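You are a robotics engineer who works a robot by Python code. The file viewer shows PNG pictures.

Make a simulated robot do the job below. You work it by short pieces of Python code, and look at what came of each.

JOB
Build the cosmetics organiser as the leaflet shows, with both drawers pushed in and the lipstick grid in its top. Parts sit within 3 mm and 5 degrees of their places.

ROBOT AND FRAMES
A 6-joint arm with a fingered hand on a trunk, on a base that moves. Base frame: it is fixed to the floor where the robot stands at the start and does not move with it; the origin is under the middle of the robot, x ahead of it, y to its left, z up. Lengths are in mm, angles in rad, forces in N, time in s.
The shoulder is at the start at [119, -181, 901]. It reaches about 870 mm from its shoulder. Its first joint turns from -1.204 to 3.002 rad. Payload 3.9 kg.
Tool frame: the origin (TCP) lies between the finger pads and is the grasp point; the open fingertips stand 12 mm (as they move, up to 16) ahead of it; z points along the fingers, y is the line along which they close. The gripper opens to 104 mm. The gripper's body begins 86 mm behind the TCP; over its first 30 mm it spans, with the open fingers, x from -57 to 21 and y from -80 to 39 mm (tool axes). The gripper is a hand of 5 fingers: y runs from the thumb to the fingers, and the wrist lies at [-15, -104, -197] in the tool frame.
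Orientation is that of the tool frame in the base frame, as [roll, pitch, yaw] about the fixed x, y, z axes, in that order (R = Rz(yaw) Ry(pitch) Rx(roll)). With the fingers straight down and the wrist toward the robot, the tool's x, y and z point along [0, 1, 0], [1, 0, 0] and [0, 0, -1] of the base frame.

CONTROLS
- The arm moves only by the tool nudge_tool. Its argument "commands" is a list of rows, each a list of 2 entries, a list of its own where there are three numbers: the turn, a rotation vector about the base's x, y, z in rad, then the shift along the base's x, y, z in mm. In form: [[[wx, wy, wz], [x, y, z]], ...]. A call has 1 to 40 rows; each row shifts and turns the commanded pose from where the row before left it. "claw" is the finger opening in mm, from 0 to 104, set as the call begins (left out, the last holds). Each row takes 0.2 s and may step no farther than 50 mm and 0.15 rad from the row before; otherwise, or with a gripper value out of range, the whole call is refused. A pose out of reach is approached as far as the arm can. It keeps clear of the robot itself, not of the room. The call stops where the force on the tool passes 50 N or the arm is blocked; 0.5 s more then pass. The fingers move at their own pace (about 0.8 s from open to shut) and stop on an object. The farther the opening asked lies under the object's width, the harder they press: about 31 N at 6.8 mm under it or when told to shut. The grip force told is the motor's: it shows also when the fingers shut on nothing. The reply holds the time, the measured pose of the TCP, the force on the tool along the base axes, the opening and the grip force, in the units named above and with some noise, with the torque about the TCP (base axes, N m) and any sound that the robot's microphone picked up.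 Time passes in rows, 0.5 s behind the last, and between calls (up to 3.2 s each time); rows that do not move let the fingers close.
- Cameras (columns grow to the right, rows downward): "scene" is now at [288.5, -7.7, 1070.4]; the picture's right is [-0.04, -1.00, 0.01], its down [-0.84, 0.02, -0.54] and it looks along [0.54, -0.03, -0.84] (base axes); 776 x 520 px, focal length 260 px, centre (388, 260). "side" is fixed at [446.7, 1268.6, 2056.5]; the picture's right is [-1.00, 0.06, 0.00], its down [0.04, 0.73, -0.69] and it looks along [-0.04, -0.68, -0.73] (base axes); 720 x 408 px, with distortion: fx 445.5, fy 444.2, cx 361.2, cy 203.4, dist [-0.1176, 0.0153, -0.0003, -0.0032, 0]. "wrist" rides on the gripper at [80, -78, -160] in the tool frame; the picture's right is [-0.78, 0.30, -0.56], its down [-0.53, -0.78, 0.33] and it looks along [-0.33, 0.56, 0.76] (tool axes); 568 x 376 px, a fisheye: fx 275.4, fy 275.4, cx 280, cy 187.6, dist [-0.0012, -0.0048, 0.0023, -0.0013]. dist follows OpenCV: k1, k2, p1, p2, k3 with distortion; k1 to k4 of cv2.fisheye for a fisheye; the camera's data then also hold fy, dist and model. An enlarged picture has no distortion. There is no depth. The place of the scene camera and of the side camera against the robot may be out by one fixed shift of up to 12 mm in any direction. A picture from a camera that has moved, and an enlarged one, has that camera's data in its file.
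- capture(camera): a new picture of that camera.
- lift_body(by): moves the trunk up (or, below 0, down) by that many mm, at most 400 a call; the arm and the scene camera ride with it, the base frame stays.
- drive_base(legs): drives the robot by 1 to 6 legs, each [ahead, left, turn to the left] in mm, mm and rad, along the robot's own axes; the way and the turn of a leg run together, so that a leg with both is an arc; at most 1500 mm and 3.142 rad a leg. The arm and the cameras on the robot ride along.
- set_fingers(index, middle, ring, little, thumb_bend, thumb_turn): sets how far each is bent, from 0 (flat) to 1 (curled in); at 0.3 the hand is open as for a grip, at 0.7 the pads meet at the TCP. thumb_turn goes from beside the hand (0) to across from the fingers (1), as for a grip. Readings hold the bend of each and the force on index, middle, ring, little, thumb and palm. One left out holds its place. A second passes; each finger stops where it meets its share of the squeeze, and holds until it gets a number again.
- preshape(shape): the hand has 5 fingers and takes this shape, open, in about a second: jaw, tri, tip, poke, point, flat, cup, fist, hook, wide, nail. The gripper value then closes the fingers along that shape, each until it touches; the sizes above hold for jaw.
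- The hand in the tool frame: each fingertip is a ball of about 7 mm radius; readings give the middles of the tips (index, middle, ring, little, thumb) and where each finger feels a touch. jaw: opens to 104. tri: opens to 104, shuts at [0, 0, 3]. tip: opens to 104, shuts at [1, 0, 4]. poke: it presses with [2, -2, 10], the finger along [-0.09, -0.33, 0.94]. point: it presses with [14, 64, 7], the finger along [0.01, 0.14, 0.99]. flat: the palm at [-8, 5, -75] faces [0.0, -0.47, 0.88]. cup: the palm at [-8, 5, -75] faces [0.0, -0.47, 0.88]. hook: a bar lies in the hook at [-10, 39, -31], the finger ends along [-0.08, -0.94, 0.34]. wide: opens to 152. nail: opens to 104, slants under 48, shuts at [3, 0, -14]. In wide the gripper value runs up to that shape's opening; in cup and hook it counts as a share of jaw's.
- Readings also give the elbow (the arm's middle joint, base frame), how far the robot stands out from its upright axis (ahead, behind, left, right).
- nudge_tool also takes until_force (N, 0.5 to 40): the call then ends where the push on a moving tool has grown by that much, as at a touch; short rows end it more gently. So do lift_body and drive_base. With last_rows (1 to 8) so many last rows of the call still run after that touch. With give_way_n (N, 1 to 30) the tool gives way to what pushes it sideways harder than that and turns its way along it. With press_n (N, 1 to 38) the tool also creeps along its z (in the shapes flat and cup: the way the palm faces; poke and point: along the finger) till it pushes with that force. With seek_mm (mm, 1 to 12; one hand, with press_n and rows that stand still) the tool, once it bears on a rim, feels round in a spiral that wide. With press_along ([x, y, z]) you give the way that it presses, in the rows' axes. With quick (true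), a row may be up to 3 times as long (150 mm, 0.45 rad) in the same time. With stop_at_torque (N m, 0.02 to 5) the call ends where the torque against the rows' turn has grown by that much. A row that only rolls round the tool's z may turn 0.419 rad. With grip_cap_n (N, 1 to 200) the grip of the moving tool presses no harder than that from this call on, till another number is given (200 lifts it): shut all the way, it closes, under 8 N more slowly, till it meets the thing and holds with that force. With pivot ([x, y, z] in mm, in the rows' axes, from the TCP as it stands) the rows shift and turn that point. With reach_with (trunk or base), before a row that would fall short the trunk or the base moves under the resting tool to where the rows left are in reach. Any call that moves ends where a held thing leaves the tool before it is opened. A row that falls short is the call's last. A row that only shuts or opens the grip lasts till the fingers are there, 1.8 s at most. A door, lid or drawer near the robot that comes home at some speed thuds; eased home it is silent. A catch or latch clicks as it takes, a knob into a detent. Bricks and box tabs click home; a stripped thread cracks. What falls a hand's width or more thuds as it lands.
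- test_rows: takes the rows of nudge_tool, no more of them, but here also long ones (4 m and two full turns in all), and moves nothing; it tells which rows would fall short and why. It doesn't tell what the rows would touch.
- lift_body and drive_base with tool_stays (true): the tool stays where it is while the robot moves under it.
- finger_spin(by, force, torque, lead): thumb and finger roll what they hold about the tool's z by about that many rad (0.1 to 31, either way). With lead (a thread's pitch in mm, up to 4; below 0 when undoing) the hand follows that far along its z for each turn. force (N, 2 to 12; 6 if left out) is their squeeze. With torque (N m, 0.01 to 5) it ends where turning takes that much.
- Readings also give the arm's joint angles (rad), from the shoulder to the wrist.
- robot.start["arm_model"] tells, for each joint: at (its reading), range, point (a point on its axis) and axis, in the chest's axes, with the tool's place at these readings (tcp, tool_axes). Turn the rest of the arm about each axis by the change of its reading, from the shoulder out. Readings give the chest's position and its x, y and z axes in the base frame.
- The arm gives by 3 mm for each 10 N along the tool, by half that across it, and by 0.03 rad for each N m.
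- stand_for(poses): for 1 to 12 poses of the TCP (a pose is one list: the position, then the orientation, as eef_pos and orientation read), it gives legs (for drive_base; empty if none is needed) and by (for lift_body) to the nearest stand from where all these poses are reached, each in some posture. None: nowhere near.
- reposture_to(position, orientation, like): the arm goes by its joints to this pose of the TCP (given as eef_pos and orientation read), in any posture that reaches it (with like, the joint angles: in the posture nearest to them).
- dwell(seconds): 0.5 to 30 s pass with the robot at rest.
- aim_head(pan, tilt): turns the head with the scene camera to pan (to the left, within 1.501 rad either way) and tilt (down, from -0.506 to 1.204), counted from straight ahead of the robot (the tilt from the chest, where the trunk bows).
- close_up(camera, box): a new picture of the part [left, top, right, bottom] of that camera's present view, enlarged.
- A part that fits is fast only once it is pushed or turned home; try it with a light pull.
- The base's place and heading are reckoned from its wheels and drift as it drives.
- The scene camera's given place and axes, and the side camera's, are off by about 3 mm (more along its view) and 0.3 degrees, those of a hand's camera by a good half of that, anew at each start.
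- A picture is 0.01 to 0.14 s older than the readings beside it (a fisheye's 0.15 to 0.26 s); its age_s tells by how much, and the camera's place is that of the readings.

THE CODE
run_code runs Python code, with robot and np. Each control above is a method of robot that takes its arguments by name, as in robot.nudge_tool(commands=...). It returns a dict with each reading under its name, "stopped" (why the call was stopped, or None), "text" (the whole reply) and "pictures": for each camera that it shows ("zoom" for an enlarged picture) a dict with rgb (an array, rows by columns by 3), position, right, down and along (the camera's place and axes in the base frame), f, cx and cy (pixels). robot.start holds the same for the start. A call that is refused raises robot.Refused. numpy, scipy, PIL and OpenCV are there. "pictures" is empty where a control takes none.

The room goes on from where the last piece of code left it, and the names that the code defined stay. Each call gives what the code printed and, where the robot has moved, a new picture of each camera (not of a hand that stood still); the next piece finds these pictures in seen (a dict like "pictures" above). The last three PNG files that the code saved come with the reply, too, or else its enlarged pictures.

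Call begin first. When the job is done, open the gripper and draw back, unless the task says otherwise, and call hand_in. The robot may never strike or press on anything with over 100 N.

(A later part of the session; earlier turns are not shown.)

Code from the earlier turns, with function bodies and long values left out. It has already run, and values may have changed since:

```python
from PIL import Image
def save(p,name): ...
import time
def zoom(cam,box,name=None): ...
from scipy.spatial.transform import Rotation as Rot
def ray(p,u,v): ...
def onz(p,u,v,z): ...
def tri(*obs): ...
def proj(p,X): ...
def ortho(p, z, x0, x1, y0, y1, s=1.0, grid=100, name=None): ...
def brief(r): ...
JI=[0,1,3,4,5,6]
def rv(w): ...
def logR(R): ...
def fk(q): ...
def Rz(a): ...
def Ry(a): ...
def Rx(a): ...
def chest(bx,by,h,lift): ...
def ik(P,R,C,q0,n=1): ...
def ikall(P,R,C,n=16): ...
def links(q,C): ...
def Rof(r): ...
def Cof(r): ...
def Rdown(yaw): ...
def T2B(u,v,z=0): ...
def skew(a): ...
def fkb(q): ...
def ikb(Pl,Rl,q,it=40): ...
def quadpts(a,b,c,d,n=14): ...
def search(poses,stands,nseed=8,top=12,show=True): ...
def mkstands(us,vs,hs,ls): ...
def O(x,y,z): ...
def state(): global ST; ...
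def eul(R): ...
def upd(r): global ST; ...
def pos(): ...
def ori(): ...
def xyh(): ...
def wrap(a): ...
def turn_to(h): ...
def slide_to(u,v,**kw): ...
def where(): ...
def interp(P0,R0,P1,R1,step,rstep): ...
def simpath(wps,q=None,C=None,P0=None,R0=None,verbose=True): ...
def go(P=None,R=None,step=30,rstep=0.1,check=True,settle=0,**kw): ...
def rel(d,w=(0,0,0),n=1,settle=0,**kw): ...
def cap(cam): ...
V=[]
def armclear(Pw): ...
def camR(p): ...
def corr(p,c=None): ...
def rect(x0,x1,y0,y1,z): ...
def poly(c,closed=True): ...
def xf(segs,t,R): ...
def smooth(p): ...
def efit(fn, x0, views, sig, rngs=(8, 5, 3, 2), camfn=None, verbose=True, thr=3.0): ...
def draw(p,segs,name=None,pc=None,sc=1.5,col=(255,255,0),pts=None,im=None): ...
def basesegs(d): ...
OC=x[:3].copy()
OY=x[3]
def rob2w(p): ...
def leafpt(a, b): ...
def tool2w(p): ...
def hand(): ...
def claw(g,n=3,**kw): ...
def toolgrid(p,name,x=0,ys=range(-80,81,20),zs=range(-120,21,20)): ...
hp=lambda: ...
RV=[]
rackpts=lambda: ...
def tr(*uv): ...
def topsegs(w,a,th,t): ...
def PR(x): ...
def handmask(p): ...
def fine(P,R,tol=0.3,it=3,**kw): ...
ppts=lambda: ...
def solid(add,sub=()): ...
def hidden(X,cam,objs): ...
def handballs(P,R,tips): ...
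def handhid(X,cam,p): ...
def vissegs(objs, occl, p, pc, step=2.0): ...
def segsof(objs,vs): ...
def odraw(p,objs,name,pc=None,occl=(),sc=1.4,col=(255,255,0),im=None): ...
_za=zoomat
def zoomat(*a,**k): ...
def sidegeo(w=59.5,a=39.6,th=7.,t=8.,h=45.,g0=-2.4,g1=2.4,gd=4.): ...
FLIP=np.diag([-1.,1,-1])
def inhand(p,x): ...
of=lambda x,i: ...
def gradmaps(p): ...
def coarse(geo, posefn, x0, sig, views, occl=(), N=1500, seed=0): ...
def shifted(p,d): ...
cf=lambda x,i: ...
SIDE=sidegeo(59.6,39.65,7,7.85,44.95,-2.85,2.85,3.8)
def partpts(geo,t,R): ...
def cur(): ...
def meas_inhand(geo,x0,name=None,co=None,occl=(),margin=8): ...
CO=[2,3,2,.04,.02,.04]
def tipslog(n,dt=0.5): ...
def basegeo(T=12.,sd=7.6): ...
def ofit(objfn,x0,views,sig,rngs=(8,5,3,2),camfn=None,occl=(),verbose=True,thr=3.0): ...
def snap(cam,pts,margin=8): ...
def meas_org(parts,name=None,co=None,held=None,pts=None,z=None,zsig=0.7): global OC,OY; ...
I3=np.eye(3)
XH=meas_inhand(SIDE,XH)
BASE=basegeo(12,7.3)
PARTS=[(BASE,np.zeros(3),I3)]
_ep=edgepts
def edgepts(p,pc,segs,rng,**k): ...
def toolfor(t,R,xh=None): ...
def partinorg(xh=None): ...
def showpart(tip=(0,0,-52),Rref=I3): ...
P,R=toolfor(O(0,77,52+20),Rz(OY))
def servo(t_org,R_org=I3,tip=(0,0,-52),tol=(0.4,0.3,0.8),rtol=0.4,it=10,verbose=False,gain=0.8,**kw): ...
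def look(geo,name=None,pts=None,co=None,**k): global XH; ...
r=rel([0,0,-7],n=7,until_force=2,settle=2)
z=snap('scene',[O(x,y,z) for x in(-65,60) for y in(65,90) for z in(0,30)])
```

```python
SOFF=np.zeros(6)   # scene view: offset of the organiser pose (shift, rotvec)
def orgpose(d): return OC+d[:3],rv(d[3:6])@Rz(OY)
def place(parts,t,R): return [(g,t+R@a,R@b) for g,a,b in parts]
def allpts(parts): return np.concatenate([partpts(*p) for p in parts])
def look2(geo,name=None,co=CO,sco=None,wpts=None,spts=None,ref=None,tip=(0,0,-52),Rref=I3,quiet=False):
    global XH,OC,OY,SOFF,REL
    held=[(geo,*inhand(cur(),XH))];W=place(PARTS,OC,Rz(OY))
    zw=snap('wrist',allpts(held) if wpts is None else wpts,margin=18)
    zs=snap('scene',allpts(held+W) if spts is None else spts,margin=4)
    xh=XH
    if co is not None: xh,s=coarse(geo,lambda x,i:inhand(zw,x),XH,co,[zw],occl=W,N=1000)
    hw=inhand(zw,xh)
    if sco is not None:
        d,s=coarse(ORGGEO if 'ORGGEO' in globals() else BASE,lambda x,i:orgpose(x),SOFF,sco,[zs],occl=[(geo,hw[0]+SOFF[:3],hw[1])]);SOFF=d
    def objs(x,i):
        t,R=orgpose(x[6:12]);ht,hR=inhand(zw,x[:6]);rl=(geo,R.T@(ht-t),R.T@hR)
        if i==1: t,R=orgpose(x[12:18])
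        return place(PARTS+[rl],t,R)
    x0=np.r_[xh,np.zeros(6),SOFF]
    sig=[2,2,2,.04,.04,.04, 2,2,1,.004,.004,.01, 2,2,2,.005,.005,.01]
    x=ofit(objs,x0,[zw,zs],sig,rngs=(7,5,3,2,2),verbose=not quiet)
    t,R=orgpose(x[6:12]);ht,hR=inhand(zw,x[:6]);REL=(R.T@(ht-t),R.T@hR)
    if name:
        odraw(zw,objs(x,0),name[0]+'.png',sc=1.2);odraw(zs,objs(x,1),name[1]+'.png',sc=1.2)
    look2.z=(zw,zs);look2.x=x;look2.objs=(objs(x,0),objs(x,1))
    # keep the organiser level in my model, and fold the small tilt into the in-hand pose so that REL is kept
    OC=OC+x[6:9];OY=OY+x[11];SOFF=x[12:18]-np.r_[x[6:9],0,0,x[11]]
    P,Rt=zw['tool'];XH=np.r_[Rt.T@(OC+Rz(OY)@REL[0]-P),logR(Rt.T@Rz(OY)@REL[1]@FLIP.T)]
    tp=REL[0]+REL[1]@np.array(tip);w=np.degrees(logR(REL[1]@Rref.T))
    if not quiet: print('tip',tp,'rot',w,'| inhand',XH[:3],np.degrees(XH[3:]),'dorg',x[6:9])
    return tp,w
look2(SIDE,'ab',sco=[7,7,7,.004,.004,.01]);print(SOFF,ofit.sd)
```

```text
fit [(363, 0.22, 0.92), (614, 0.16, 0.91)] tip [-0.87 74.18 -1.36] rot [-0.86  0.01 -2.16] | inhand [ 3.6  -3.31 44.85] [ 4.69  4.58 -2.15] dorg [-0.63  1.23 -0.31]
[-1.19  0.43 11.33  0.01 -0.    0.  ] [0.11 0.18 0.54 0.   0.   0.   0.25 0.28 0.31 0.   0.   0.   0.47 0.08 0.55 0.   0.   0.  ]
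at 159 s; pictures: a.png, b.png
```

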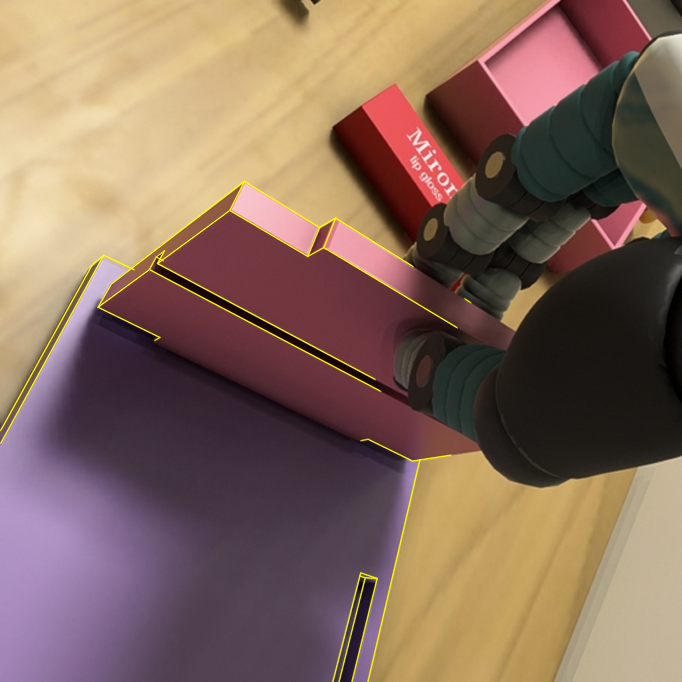

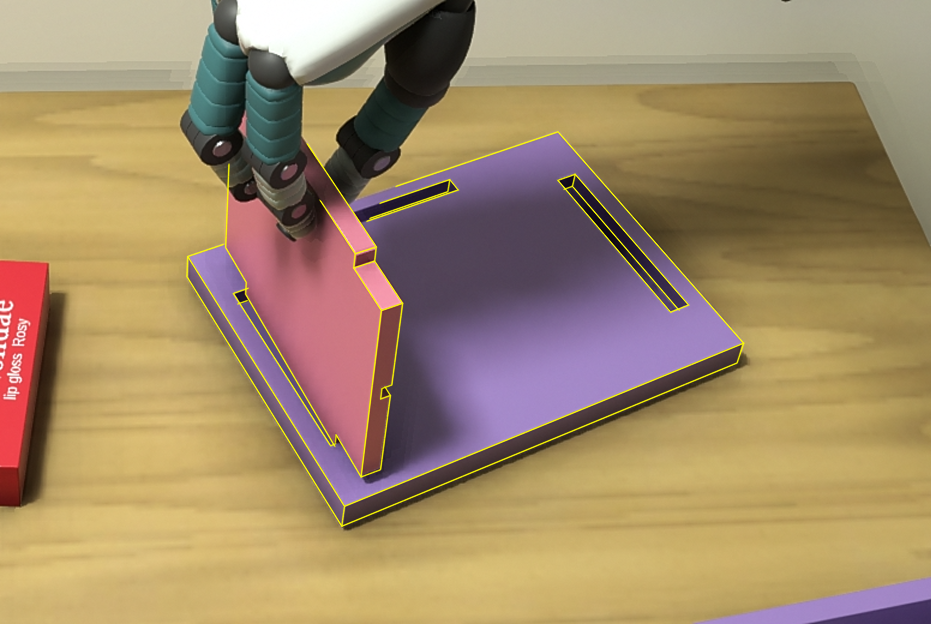

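```python
rel([0,0,14],n=4,settle=2)
for k in range(8):
    rel([0,0,4*(1 if k%2==0 else -1)],n=2,settle=2);print(Rz(-OY)@(pos()-OC),ST['orientation'],ST['joint angles'],ST['chest position'])
print()
for k in range(24):
    rel([0,0,0.5],settle=0);print(Rz(-OY)@(pos()-OC),np.array(ST['joint angles'])[JI].tolist(),ST['chest position'])
```

```text
[ -1.    76.16 113.35] [3.073, 0.079, -2.642] [-0.695, 2.187, 0.0, 1.499, 0.056, 0.904, 1.005] [176.4, -479.9, 1152.5]
[ -0.73  76.93 109.85] [3.073, 0.079, -2.642] [-0.705, 2.187, 0.0, 1.497, 0.063, 0.899, 0.995] [176.4, -479.9, 1152.5]
[  0.57  76.56 114.15] [3.073, 0.079, -2.642] [-0.693, 2.185, 0.0, 1.496, 0.054, 0.906, 1.007] [176.4, -479.9, 1152.5]
[ -1.02  75.21 110.15] [3.073, 0.079, -2.642] [-0.705, 2.189, 0.0, 1.497, 0.065, 0.899, 0.993] [176.4, -479.9, 1152.5]
[  0.32  76.72 113.35] [3.073, 0.079, -2.642] [-0.696, 2.189, 0.0, 1.497, 0.058, 0.904, 1.004] [176.4, -479.8, 1152.5]
[ -0.17  76.33 110.15] [3.073, 0.079, -2.642] [-0.707, 2.19, 0.0, 1.496, 0.066, 0.901, 0.991] [176.4, -479.9, 1152.5]
[  0.85  76.26 113.25] [3.073, 0.079, -2.642] [-0.696, 2.187, 0.0, 1.496, 0.058, 0.906, 1.004] [176.4, -479.9, 1152.5]
[ -1.53  75.9  109.45] [3.073, 0.079, -2.642] [-0.705, 2.187, 0.0, 1.497, 0.063, 0.901, 0.995] [176.4, -479.9, 1152.5]

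[  0.73  75.15 110.75] [-0.705, 2.19, 1.496, 0.066, 0.901, 0.995] [176.4, -479.9, 1152.6]
[  0.2   74.89 110.35] [-0.707, 2.189, 1.492, 0.065, 0.904, 0.993] [176.5, -479.9, 1152.5]
[  0.2   75.61 109.65] [-0.705, 2.189, 1.494, 0.065, 0.904, 0.995] [176.4, -479.9, 1152.5]
[  0.17  75.75 109.65] [-0.705, 2.19, 1.494, 0.065, 0.904, 0.995] [176.4, -479.9, 1152.5]
[ -0.76  76.35 112.25] [-0.7, 2.187, 1.496, 0.061, 0.904, 0.998] [176.4, -479.9, 1152.5]
[ -0.47  75.33 112.55] [-0.7, 2.187, 1.494, 0.059, 0.906, 1.0] [176.4, -479.9, 1152.5]
[ -0.47  75.33 112.65] [-0.7, 2.189, 1.494, 0.059, 0.906, 1.0] [176.4, -479.9, 1152.5]
[  0.02  76.44 114.05] [-0.698, 2.189, 1.496, 0.059, 0.906, 1.002] [176.4, -479.9, 1152.5]
[  1.72  75.58 113.35] [-0.696, 2.19, 1.494, 0.059, 0.908, 1.004] [176.4, -479.9, 1152.5]
[ -0.    75.86 115.45] [-0.693, 2.189, 1.494, 0.056, 0.908, 1.007] [176.4, -479.9, 1152.5]
[  0.47  78.06 115.75] [-0.696, 2.192, 1.492, 0.061, 0.909, 1.004] [176.4, -479.9, 1152.5]
[  0.19  76.33 115.65] [-0.693, 2.19, 1.496, 0.056, 0.908, 1.007] [176.4, -479.9, 1152.5]
[  0.47  76.03 116.95] [-0.688, 2.187, 1.497, 0.051, 0.909, 1.012] [176.4, -479.9, 1152.5]
[  0.38  76.09 116.95] [-0.688, 2.187, 1.497, 0.051, 0.909, 1.012] [176.4, -479.9, 1152.5]
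[  0.23  77.14 118.05] [-0.684, 2.185, 1.497, 0.047, 0.909, 1.016] [176.4, -479.9, 1152.5]
[  0.06  75.58 117.55] [-0.684, 2.185, 1.496, 0.047, 0.913, 1.016] [176.4, -479.9, 1152.5]
[ -0.13  75.11 117.85] [-0.682, 2.185, 1.496, 0.045, 0.915, 1.018] [176.4, -479.9, 1152.5]
[  0.01  75.14 117.95] [-0.682, 2.185, 1.496, 0.045, 0.915, 1.018] [176.4, -479.9, 1152.5]
[ -0.48  74.39 119.25] [-0.679, 2.183, 1.496, 0.04, 0.915, 1.021] [176.4, -479.9, 1152.5]
[ -0.87  76.91 119.65] [-0.679, 2.185, 1.496, 0.042, 0.915, 1.021] [176.4, -479.9, 1152.5]
[ -0.82  76.99 119.65] [-0.679, 2.185, 1.496, 0.042, 0.915, 1.021] [176.4, -479.9, 1152.5]
[ -1.32  76.96 122.15] [-0.675, 2.183, 1.497, 0.037, 0.916, 1.025] [176.4, -479.9, 1152.5]
[ -0.59  76.24 122.25] [-0.675, 2.183, 1.494, 0.038, 0.918, 1.026] [176.4, -479.9, 1152.5]
[  0.15  76.83 123.05] [-0.672, 2.185, 1.497, 0.037, 0.918, 1.028] [176.4, -479.9, 1152.5]
at 178 s; pictures: scene, wrist, side
```

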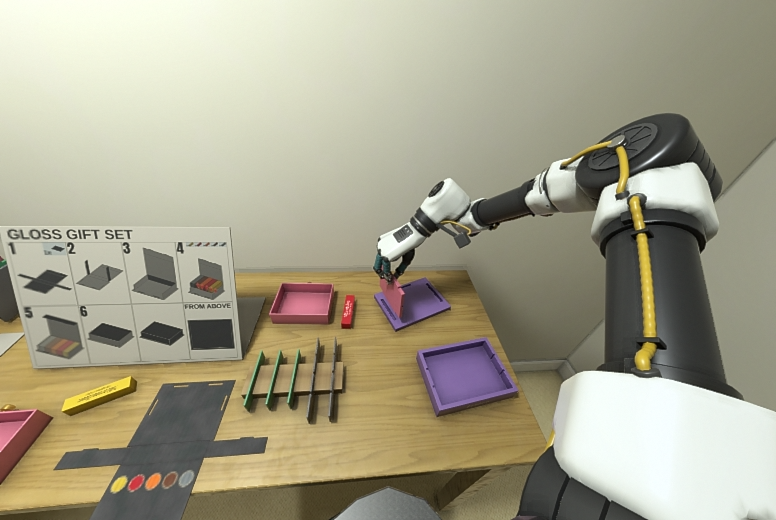

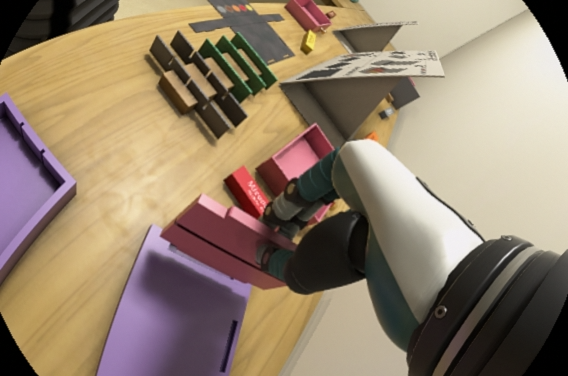

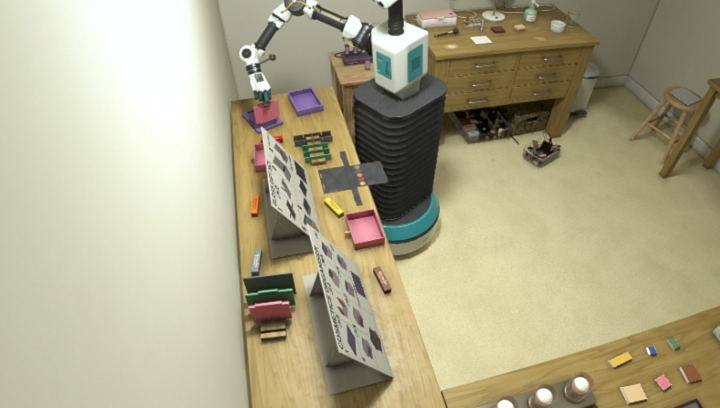

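```python
OC0=OC.copy();OY0=OY
t=time.time()
for k in range(9):
    rel([0,0,-1.5],settle=2)
    tp,w=look2(SIDE,quiet=True,co=CO if k==0 else [1,1,1,.02,.02,.02])
    print('read',Rz(-OY0)@(pos()-OC0),'org',Rz(-OY0)@(OC-OC0),'tip',tp,w,'ih',XH[:3],np.degrees(XH[3:]),ofit.q[0][0])
print(time.time()-t)
```

```text
read [ -0.81  76.27 121.05] org [-0.38 -0.45 -1.83] tip [ 0.68 72.78 24.59] [-2.36 -1.39 -1.41] ih [ 3.5  -4.94 45.99] [ 6.12  3.2  -2.8 ] 418
read [  0.97  75.71 119.35] org [-0.6  -0.96 -0.88] tip [ 1.89 72.72 21.82] [-2.19 -1.3  -1.5 ] ih [ 4.3  -5.17 46.03] [ 5.95  3.3  -2.77] 435
read [  0.02  76.44 117.75] org [-0.77 -0.64 -0.85] tip [ 2.01 71.93 19.57] [-2.28 -1.26 -1.27] ih [ 3.09 -6.25 46.67] [ 6.04  3.34 -2.82] 366
read [  0.44  76.17 116.85] org [-0.09 -0.45 -0.53] tip [-0.87 72.65 17.77] [-1.39  0.37 -0.65] ih [ 4.66 -6.03 47.1 ] [ 5.18  5.03 -3.62] 395
read [  0.26  74.98 114.45] org [-0.65 -0.25 -0.37] tip [-1.4  73.01 16.69] [-1.35  0.23 -0.56] ih [ 5.61 -4.27 45.65] [ 5.14  4.89 -3.63] 400
read [  0.66  74.12 112.85] org [ 0.43 -1.59  0.45] tip [-1.8  73.02 16.1 ] [-1.32  0.33 -0.61] ih [ 5.19 -4.64 43.82] [ 5.1   4.99 -3.7 ] 400
read [  0.53  75.76 111.35] org [ 0.45 -1.    0.2 ] tip [-1.5  73.9  14.31] [-1.23  0.33 -0.55] ih [ 4.8  -4.89 44.38] [ 5.01  5.   -3.78] 395
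read [  1.25  75.76 110.65] org [-0.47 -0.61 -0.74] tip [-1.06 73.4  13.04] [-1.3   0.28 -0.57] ih [ 5.96 -5.12 45.79] [ 5.08  4.95 -3.61] 387
read [ -0.07  74.83 107.85] org [ 0.46 -1.11 -0.68] tip [-1.48 73.43 11.22] [-1.33  0.24 -0.77] ih [ 4.41 -4.46 44.91] [ 5.12  4.9  -3.63] 395
71.88983654975891
at 185 s; pictures: scene, wrist, side, 315_zoom.png, 318_zoom.png, 320_zoom.png
```

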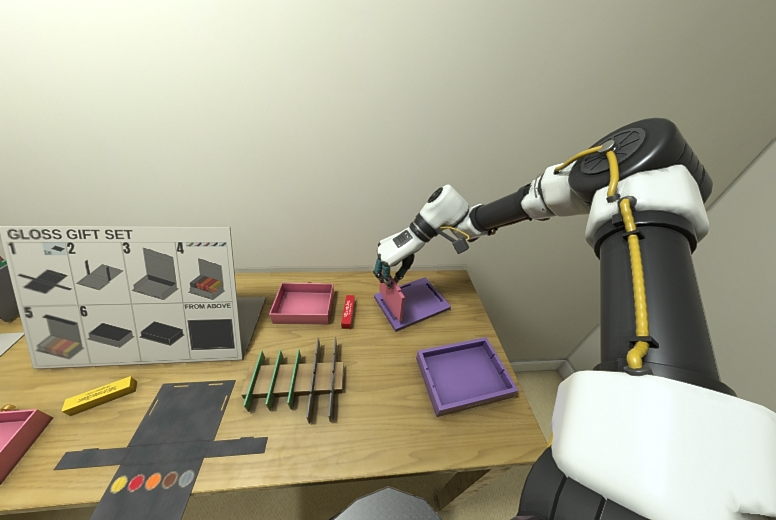

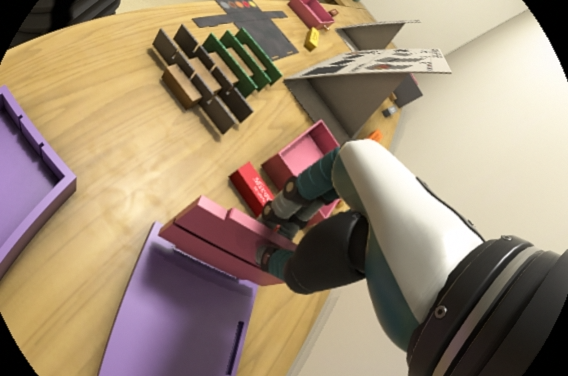

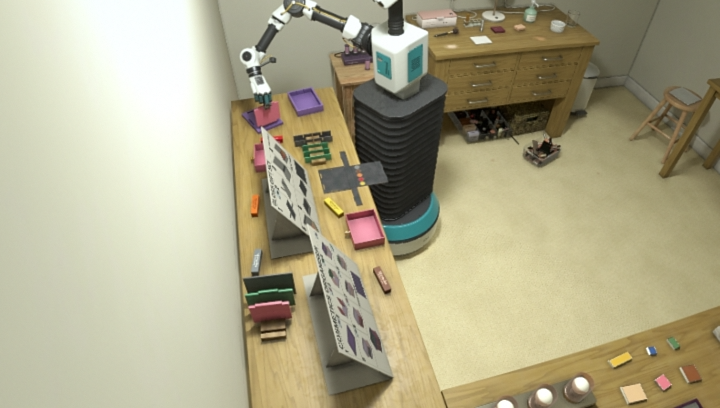

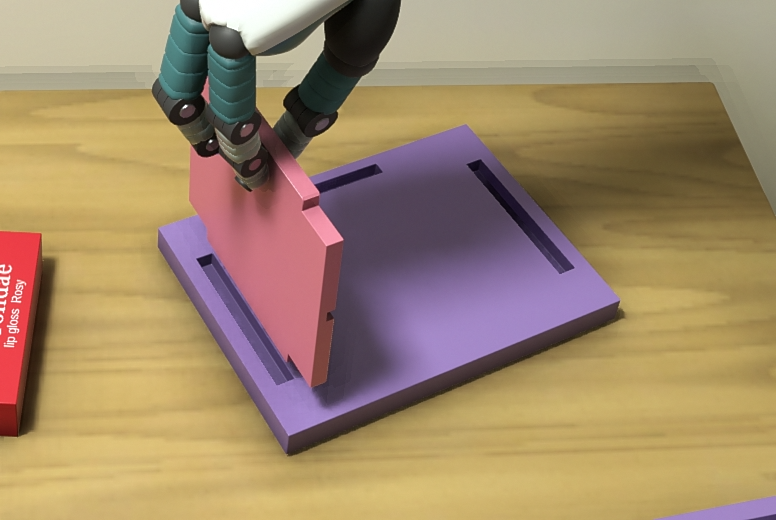

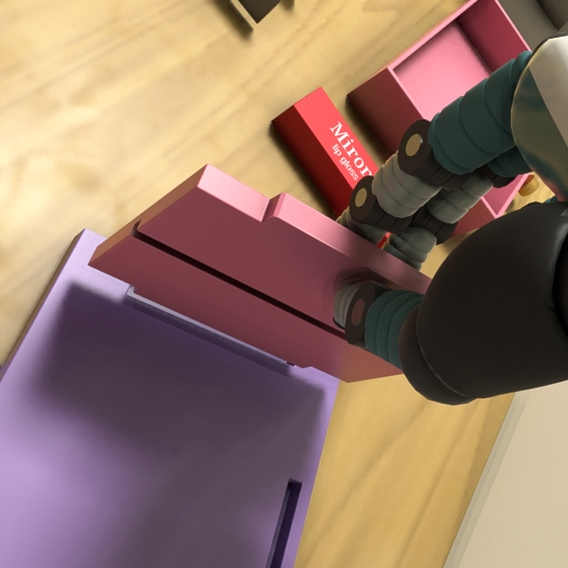

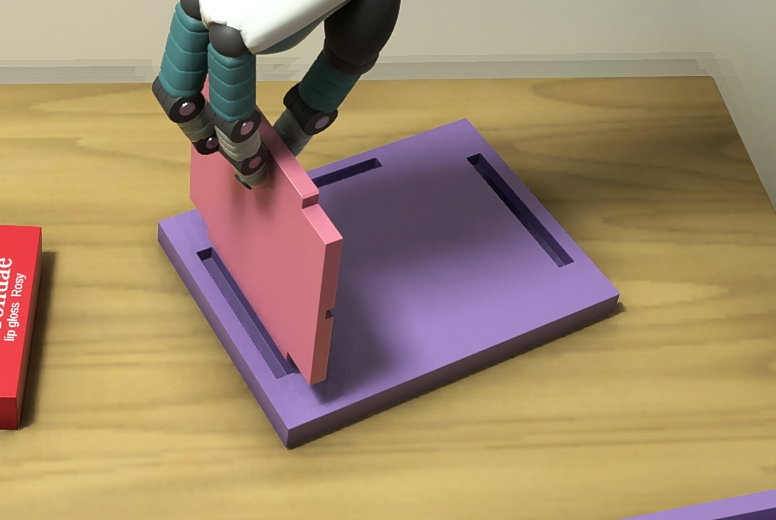

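```python
def tiny(): Image.new('RGB',(8,8)).save('t.png')
def corr_move(t_org,R_org=I3,tip=(0,0,-52),step=8,gain=1.0,rmin=0.25,**kw):
    tip=np.array(tip,float);t,R=REL;e=np.array(t_org)-(t+R@tip);w=logR(R_org@R.T)
    if np.degrees(np.abs(w)).max()<rmin: w=w*0
    ww=Rz(OY)@w*gain;tw=OC+Rz(OY)@(t+R@tip);d=Rz(OY)@e*gain+(rv(ww)-I3)@(pos()-tw)
    n=int(max(1,np.ceil(np.linalg.norm(d)/step),np.ceil(np.linalg.norm(ww)/0.04)))
    rel(d,ww,n,settle=1,**kw)
    if ST['stopped']: print('STOPPED',ST['stopped'])
CS=[1.5,1.5,1,.025,.025,.03]
def vservo(geo,t_org,R_org=I3,tip=(0,0,-52),tol=(0.45,0.35,1.0),rtol=(1,0.7,0.45),it=5,first=True,**kw):
    for k in range(it+1):
        if k or first: tp,w=look2(geo,quiet=True,co=CS,tip=tip,Rref=R_org,**kw)
        else: tp,w=REL[0]+REL[1]@np.array(tip),np.degrees(logR(REL[1]@R_org.T))
        e=tp-np.array(t_org);print('  err',e,w,ofit.q)
        if (np.abs(e)<tol).all() and (np.abs(w)<rtol).all(): return True
        if k==it: return False
        corr_move(t_org,R_org,tip)
ok=vservo(SIDE,[0,77,2.5],first=False);print(ok)
if ok:
    r=rel([0,0,-7],n=5,until_force=2.5,settle=1);print(r['stopped'])
    look2(SIDE,'ab',co=CS);brief(ST)
else: tiny()
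```

```text
err [-1.48 -3.57  8.72] [-1.33  0.24 -0.77] [(395, 0.28, 0.91), (654, 0.16, 0.91)]
  err [0.34 0.62 1.33] [ 0.48 -0.61 -1.6 ] [(433, 0.23, 0.93), (593, 0.19, 0.87)]
  err [-0.44  0.62 -1.61] [ 0.27  0.36 -0.28] [(372, 0.2, 0.94), (573, 0.17, 0.88)]
  err [-1.34  0.68  1.13] [ 0.09 -0.17  0.34] [(409, 0.18, 0.94), (548, 0.22, 0.8)]
  err [ 1.5   0.42 -0.23] [ 0.45 -0.31  1.38] [(363, 0.26, 0.91), (584, 0.16, 0.89)]
  err [ 1.84  0.57 -1.33] [ 0.04 -0.29  0.56] [(350, 0.24, 0.91), (577, 0.15, 0.9)]
False
at 188 s; pictures: scene, wrist, side, t.png
```

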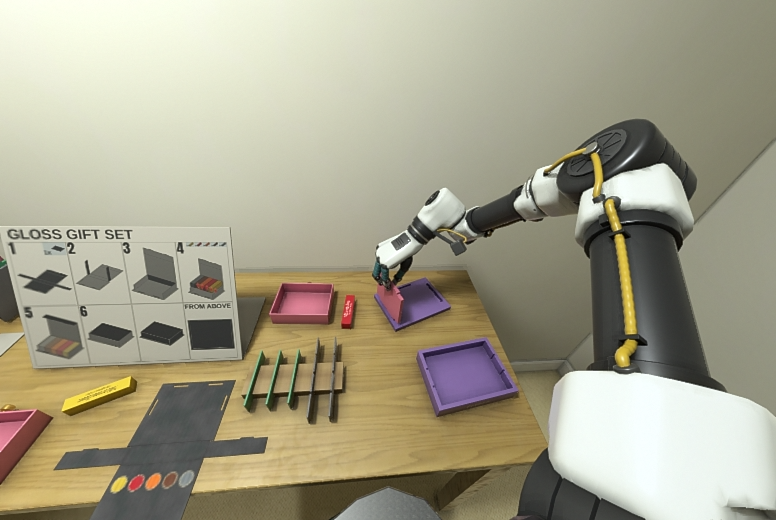

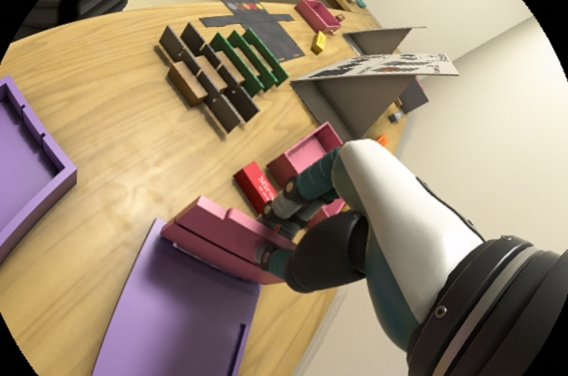

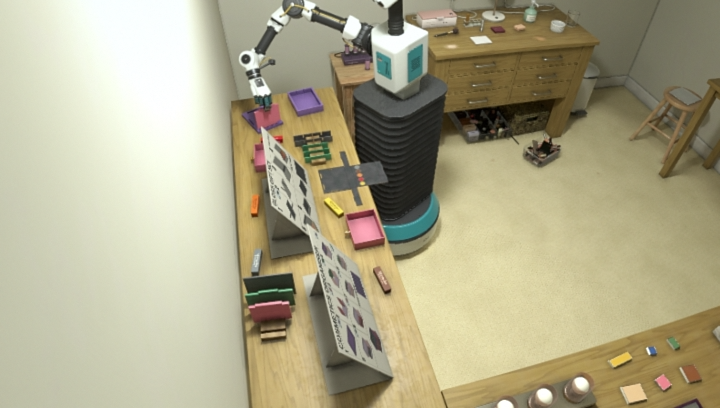

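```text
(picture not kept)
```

```python
hand()
upd(robot.set_fingers(index=0.74,middle=0.74,thumb_bend=0.72));hand();brief(ST)
XW=XH.copy()
def wr(geo,co=CS):
    global XW
    z=snap('wrist',partpts(geo,*inhand(cur(),XW)),margin=14)
    x0,s=coarse(geo,lambda x,i:inhand(z,x),XW,co,[z],N=800)
    XW=ofit(lambda x,i:[(geo,*inhand(z,x))],x0,[z],[3,3,3,.05,.05,.05],rngs=(5,3,2),verbose=False)
    print(ST['clock'],XW[:3],np.degrees(XW[3:]),ofit.q,np.array(ST['finger forces'])[[0,1,4]],'camoff',ori().T@(z['position']-pos()))
for k in range(6):
    rel([0,0,1.5 if k<3 else -1],settle=3);wr(SIDE)
tiny()
```

```text
tri gap 1.6 bend [0.69, 0.7, 1.0, 1.0, 0.68, 1.0] ff [5.0, 3.9, 0.0, 0.0, 9.0, 0.0] tips [[10.0, 5.8, 4.8], [-9.1, 7.4, 2.6], [-25.0, -4.5, -64.7], [-37.1, -4.5, -70.5], [-0.2, -11.9, 3.4]]
fingers gap 7.9 bend [0.64, 0.7, 1.0, 1.0, 0.69, 1.0] ff [1.2, 5.3, 0.0, 0.1, 6.6, 0.1] tips [[8.9, 12.3, 5.1], [-8.8, 8.2, 3.1], [-25.0, -4.5, -64.7], [-37.1, -4.5, -70.5], [1.5, -9.4, 2.1]]
stop: None | pos [ 772.6 -430.7  895.9] ori [3.073, 0.073, -2.621] F [-0.1, -0.3, -0.9] M [-0.03, -0.02, 0.01] gap 7.9 gf 6.2
190.0 [ 2.44 -1.85 45.85] [ 4.05  3.38 11.2 ] [(253, 0.16, 0.96)] [1.1 5.3 6.6] camoff [  79.7   -78.09 -159.65]
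190.9 [ 5.1  -1.18 45.71] [ 4.04  2.15 11.81] [(281, 0.18, 0.99)] [1.1 5.3 6.4] camoff [  82.09  -76.97 -158.44]
191.8 [ 2.57 -1.02 44.49] [ 4.12  1.89 11.67] [(271, 0.18, 0.99)] [1.1 5.2 6.5] camoff [  79.96  -76.83 -159.7 ]
192.7 [ 3.03 -1.68 44.33] [ 4.16  2.06 11.82] [(276, 0.16, 0.99)] [1.2 5.3 6.6] camoff [  80.27  -77.03 -159.73]
193.6 [ 2.97 -1.54 44.49] [ 4.14  2.04 11.84] [(275, 0.18, 0.99)] [1.2 5.3 6.5] camoff [  80.27  -77.03 -159.73]
194.5 [ 3.67 -0.11 45.92] [ 4.1   1.96 11.75] [(273, 0.19, 1.0)] [1.2 5.3 6.5] camoff [  81.18  -75.86 -158.11]
at 195 s; pictures: scene, wrist, side, t.png
```

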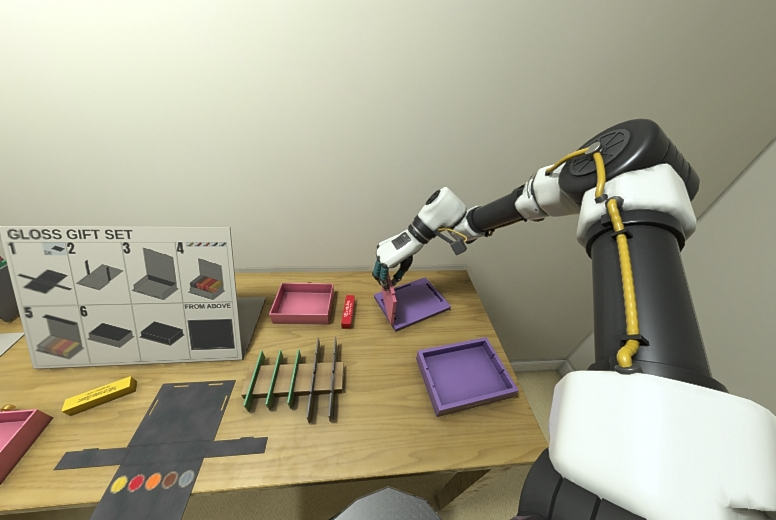

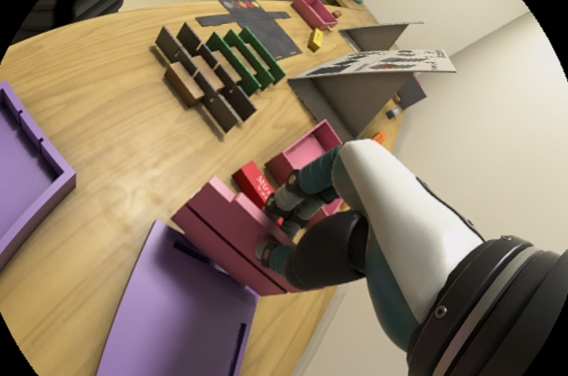

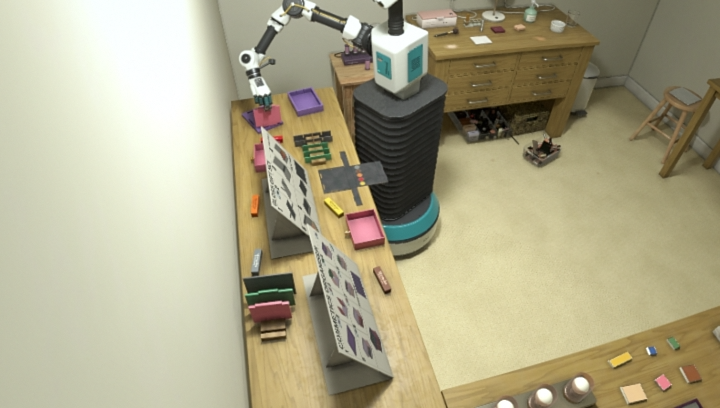

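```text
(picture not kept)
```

```python
vv=[v for v in V+RV if v['cam']=='wrist']
RCT=Rot.from_matrix([v['tool'][1].T@camR(v) for v in vv]).mean().as_matrix()
print(np.array([np.degrees(logR(v['tool'][1].T@camR(v)@RCT.T)) for v in vv]).std(0))
TCT=np.array([80,-78,-160.]);print(np.mean([v['tool'][1].T@(v['position']-v['tool'][0]) for v in vv],0))
def zoomat(*a,**k):
    z=_za(*a,**k);z['tips']=np.array(ST['fingertips'])
    if z['cam']=='wrist':
        R=camR(z)@RCT.T;z['tool']=(np.array(z['position'])-R@TCT,R)
    return z
def wr(geo,co=CS):
    global XW
    z=snap('wrist',partpts(geo,*inhand(cur(),XW)),margin=14)
    x0,s=coarse(geo,lambda x,i:inhand(z,x),XW,co,[z],N=800)
    XW=ofit(lambda x,i:[(geo,*inhand(z,x))],x0,[z],[3,3,3,.05,.05,.05],rngs=(5,3,2),verbose=False)
    print(ST['clock'],XW[:3],np.degrees(XW[3:]),ofit.q,np.array(ST['finger forces'])[[0,1,4]])
rel([0,0,4],n=2)
upd(robot.set_fingers(index=0.76));hand();wr(SIDE,[2,2,1,.03,.03,.12])
for k in range(3):
    rel([0,0,1.5 if k<1 else -1],settle=3);wr(SIDE)
tiny()
```

```text
[0.04 0.04 0.05]
[  81.06  -76.92 -159.03]
fingers gap 6.3 bend [0.66, 0.68, 1.0, 1.0, 0.68, 1.0] ff [2.3, 6.0, 0.0, 0.0, 8.4, 0.0] tips [[7.9, 10.5, 4.4], [-7.9, 10.8, 3.5], [-25.0, -4.5, -64.7], [-37.1, -4.5, -70.5], [-1.4, -8.0, 2.0]]
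196.1 [ 2.24 -2.99 44.12] [5.2  2.84 8.95] [(289, 0.19, 0.98)] [2.3 6.  8.4]
197.0 [ 1.27 -4.84 43.38] [8.98 2.96 2.69] [(330, 0.18, 0.98)] [2.3 6.1 8.3]
197.9 [ 1.28 -4.84 43.5 ] [9.08 3.01 2.69] [(319, 0.21, 0.95)] [2.2 6.1 8.4]
198.8 [ 1.24 -4.87 43.45] [9.08 2.95 2.63] [(318, 0.19, 0.97)] [2.3 6.1 8.2]
at 199 s; pictures: scene, wrist, side, t.png
```

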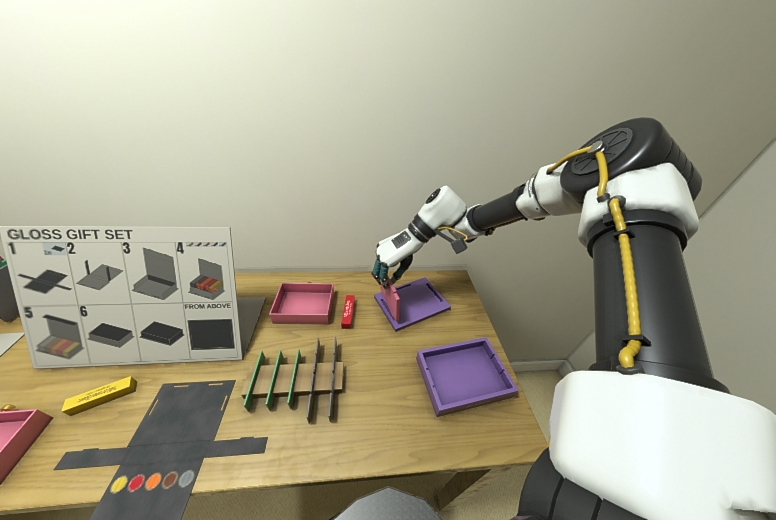

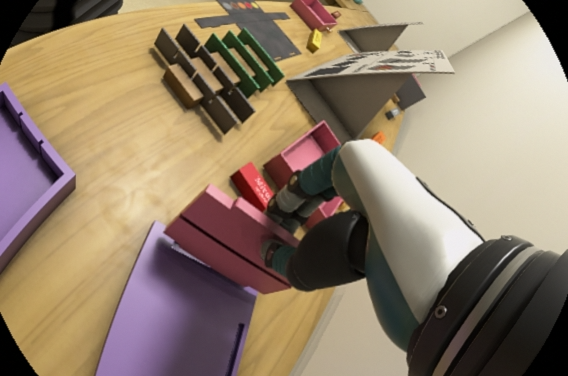

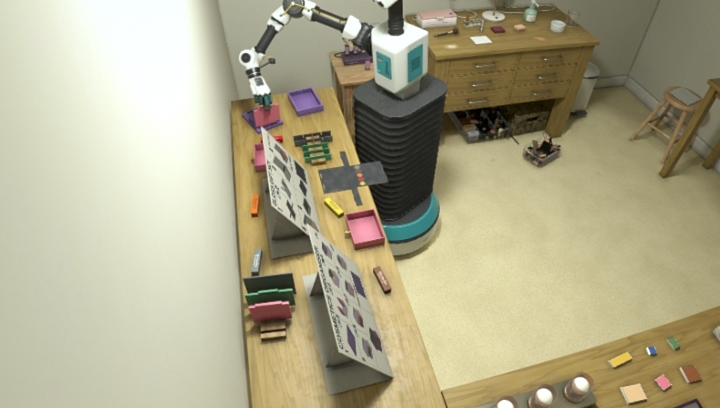

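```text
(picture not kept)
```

```python
XH=XW.copy()
look2(SIDE,co=CS)
corr_move([0,77,7])
ok=vservo(SIDE,[0,77,2.5]);print(ok)
zw,zs=look2.z
odraw(zw,look2.objs[0],'a.png',sc=1.2);odraw(zs,look2.objs[1],'b.png',sc=1.2);
```

```text
fit [(396, 0.18, 0.97), (639, 0.15, 0.9)] tip [ 2.68 73.27  9.4 ] rot [-5.23 -0.81 -6.28] | inhand [ 1.26 -4.75 43.65] [9.34 2.96 2.58] dorg [ 1.45  1.05 -0.6 ]
  err [-0.01 -1.85  4.38] [-1.03 -0.03  0.6 ] [(367, 0.19, 0.96), (636, 0.16, 0.89)]
  err [ 0.29 -0.47  0.01] [0.16 0.21 0.13] [(334, 0.17, 0.96), (616, 0.17, 0.91)]
  err [-0.2   0.82 -1.49] [0.36 0.3  0.14] [(411, 0.17, 0.98), (572, 0.21, 0.85)]
  err [0.12 0.71 0.12] [ 0.07 -0.21 -0.35] [(405, 0.22, 0.96), (575, 0.22, 0.86)]
  err [ 1.8  -1.76 -1.52] [-0.44 -0.01  0.24] [(366, 0.25, 0.98), (634, 0.16, 0.91)]
  err [-1.35  0.74  1.34] [ 0.01 -0.03  0.3 ] [(412, 0.18, 0.94), (573, 0.19, 0.88)]
False
at 203 s; pictures: scene, wrist, side, a.png, b.png
```

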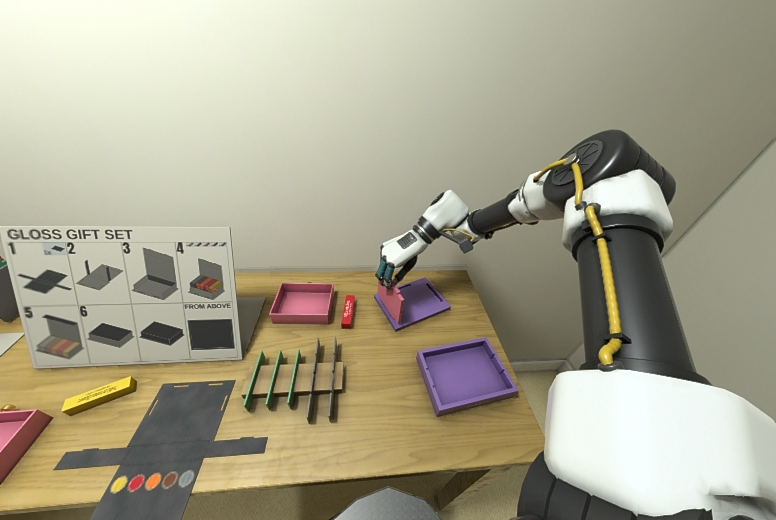

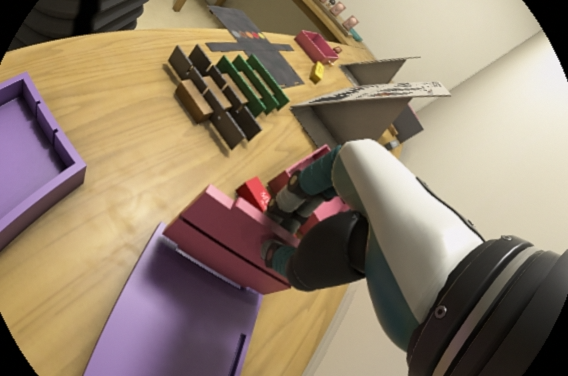

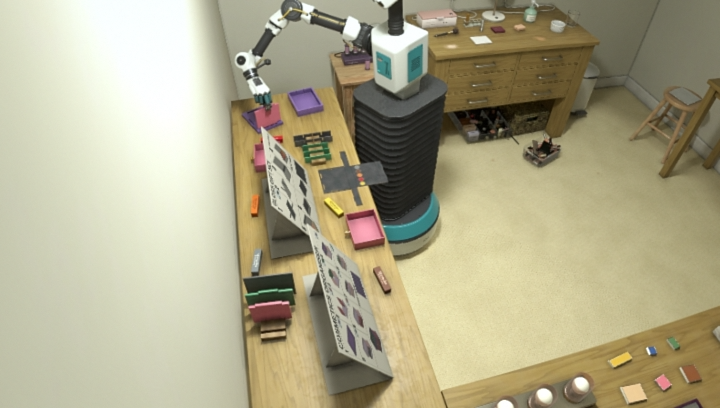

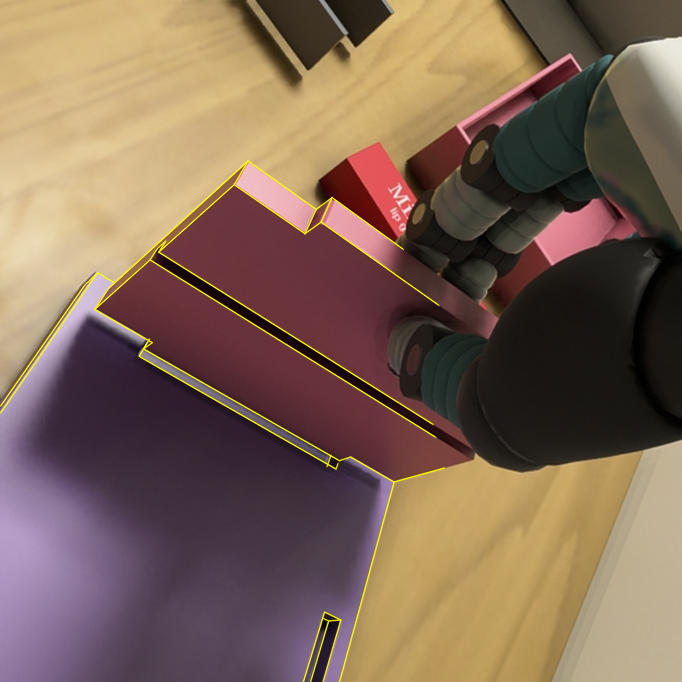

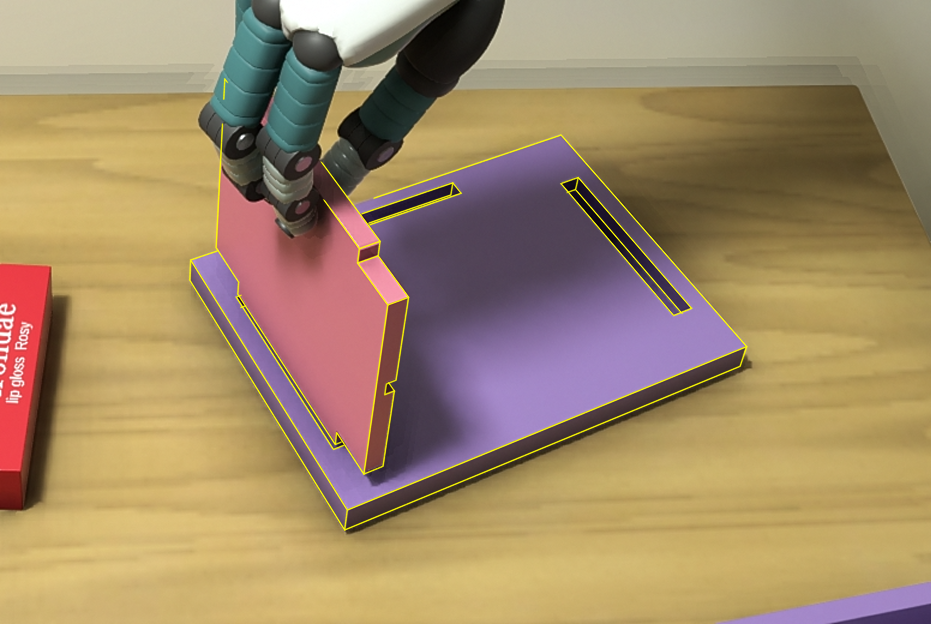

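```python
def vservo(geo,t_org,R_org=I3,tip=(0,0,-52),tol=(0.45,0.35,1.5),rtol=(1.2,0.9,0.5),it=5,first=True,gain=0.75,**kw):
    for k in range(it+1):
        if k or first: tp,w=look2(geo,quiet=True,co=CS,tip=tip,Rref=R_org,**kw)
        else: tp,w=REL[0]+REL[1]@np.array(tip),np.degrees(logR(REL[1]@R_org.T))
        e=tp-np.array(t_org);print('  err',e,w,ofit.q)
        rok=(np.abs(w)<rtol).all()
        if (np.abs(e)<tol).all() and rok: return True
        if k==it: return False
        corr_move(t_org,R_org,tip,rmin=99 if rok else 0,gain=gain if (np.linalg.norm(e)<3 and rok) else 1)
ok=vservo(SIDE,[0,77,2.5],first=False);print(ok)
if ok:
    r=rel([0,0,-8],n=5,until_force=2.5,settle=1);print(r['stopped'])
    look2(SIDE,'ab',co=CS);brief(ST)
else: tiny()
```

```text
err [-1.35  0.74  1.34] [ 0.01 -0.03  0.3 ] [(412, 0.18, 0.94), (573, 0.19, 0.88)]
  err [-1.18  0.74  1.95] [0.16 0.01 0.2 ] [(406, 0.2, 0.93), (576, 0.19, 0.86)]
  err [-0.16  0.21  0.82] [ 0.05 -0.29  0.3 ] [(413, 0.2, 0.97), (575, 0.2, 0.89)]
True
None
fit [(367, 0.17, 0.97), (591, 0.17, 0.9)] tip [-0.29 76.9  -5.19] rot [ 0.06 -0.12  0.24] | inhand [ 1.11 -5.07 44.05] [9.98 3.23 2.06] dorg [ 0.05 -0.07  1.57]
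stop: None | pos [ 775.8 -437.3  884.9] ori [2.965, 0.06, -2.531] F [-0.2, -0.1, -0.6] M [-0.03, 0.0, 0.03] gap 6.3 gf 8.2
at 205 s; pictures: scene, wrist, side, a.png, b.png
```

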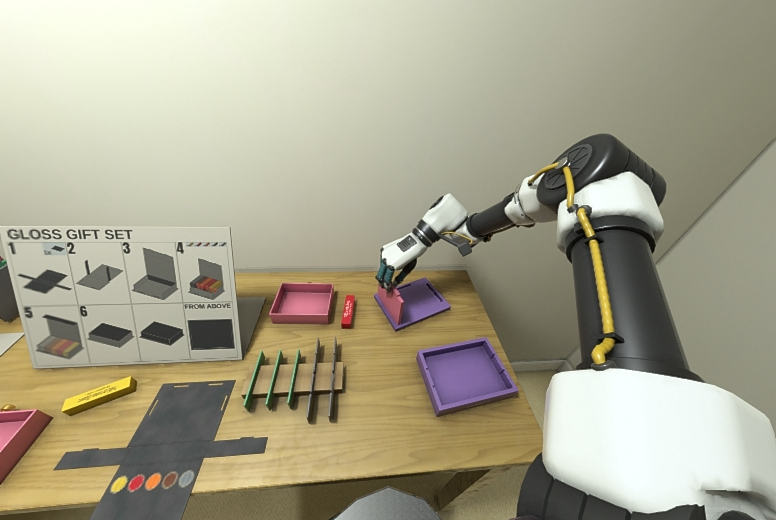

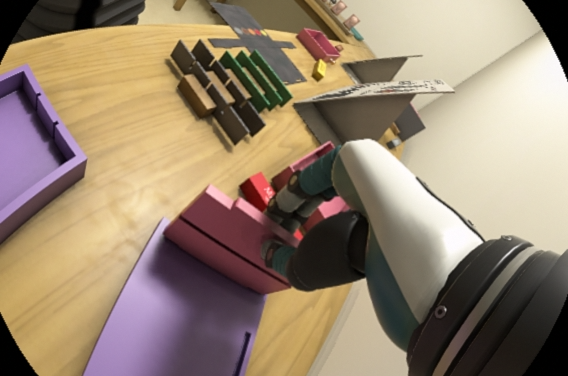

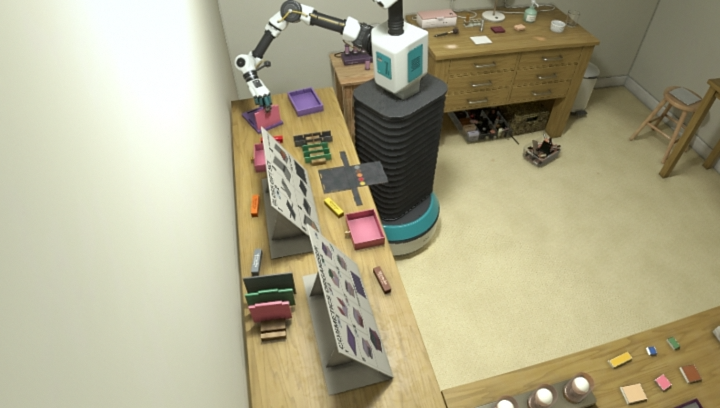

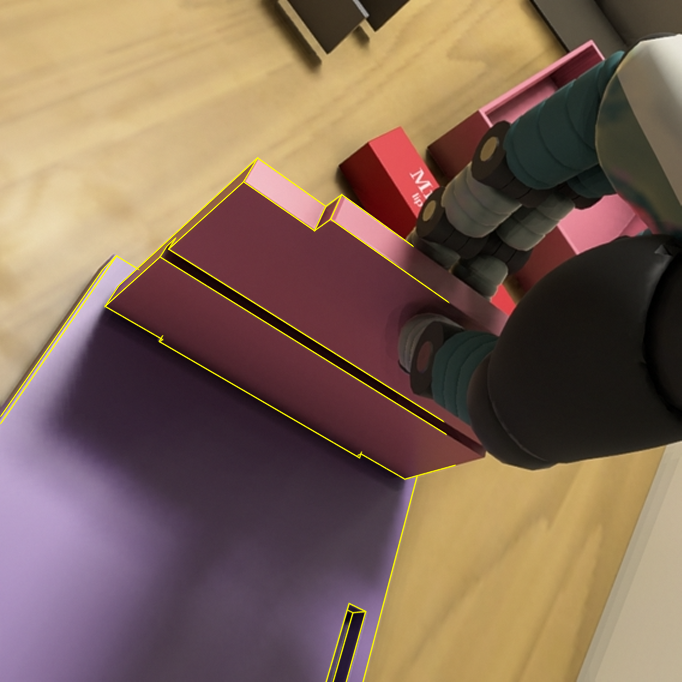

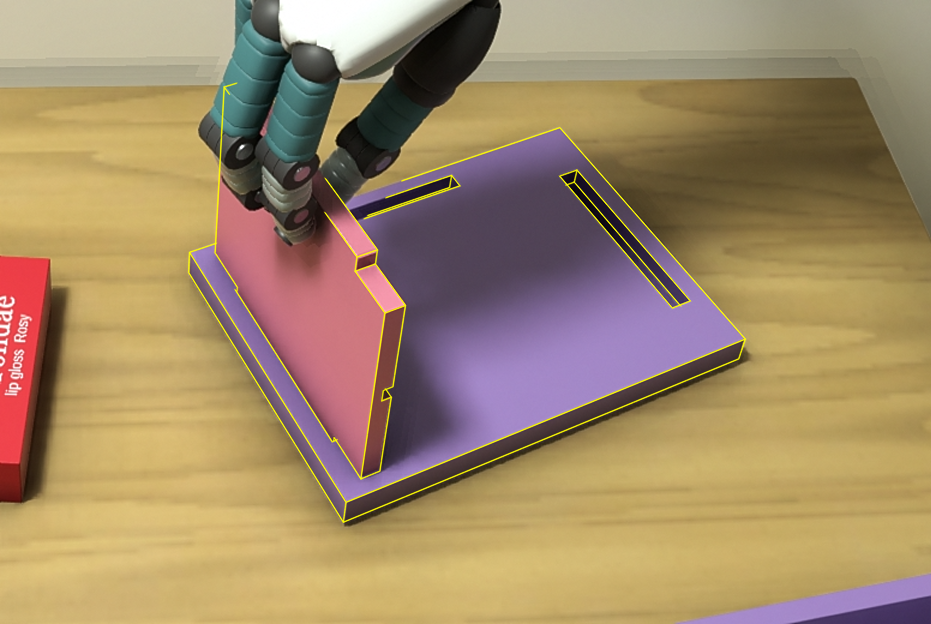

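```python
def snd(r): 
    s=[l for l in r['text'].split('\n') if 'sound' in l.lower() or 'click' in l or 'thud' in l]
    if s: print('SOUND',s)
for k in range(2):
    r=rel([0,0,-4],n=5,until_force=5,settle=2);print(r['stopped']);snd(r);brief(r)
    if r['stopped']: break
look2(SIDE,co=CS);hand()
save(snap('scene',[O(x,y,z) for x in(-65,60) for y in(65,90) for z in(0,30)]),'a.png')
```

```text
stopped in row 6: the force on the tool changed by as much as was asked; the commanded pose now lies on the row's line, as far along as the tool got
stop: stopped in row 6: the force on the tool changed by as much as was asked; the commanded pose now lies on the row's line, as far along as the tool got | pos [ 775.4 -436.9  884.6] ori [2.965, 0.06, -2.531] F [-0.5, -1.2, 0.4] M [0.03, 0.03, 0.0] gap 6.1 gf 9.1
fit [(373, 0.16, 0.97), (595, 0.17, 0.86)] tip [ 0.02 76.83 -6.88] rot [0.02 0.03 0.05] | inhand [ 1.38 -4.79 42.68] [9.96 3.37 2.25] dorg [-0.64 -0.12 -1.03]
fingers gap 6.1 bend [0.65, 0.67, 1.0, 1.0, 0.68, 1.0] ff [2.7, 6.3, 0.1, 0.0, 9.0, 0.0] tips [[6.8, 11.5, 5.4], [-8.5, 11.0, 4.3], [-25.0, -4.5, -64.7], [-37.1, -4.5, -70.5], [-1.4, -6.9, 1.3]]
at 207 s; pictures: scene, wrist, side, a.png
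```

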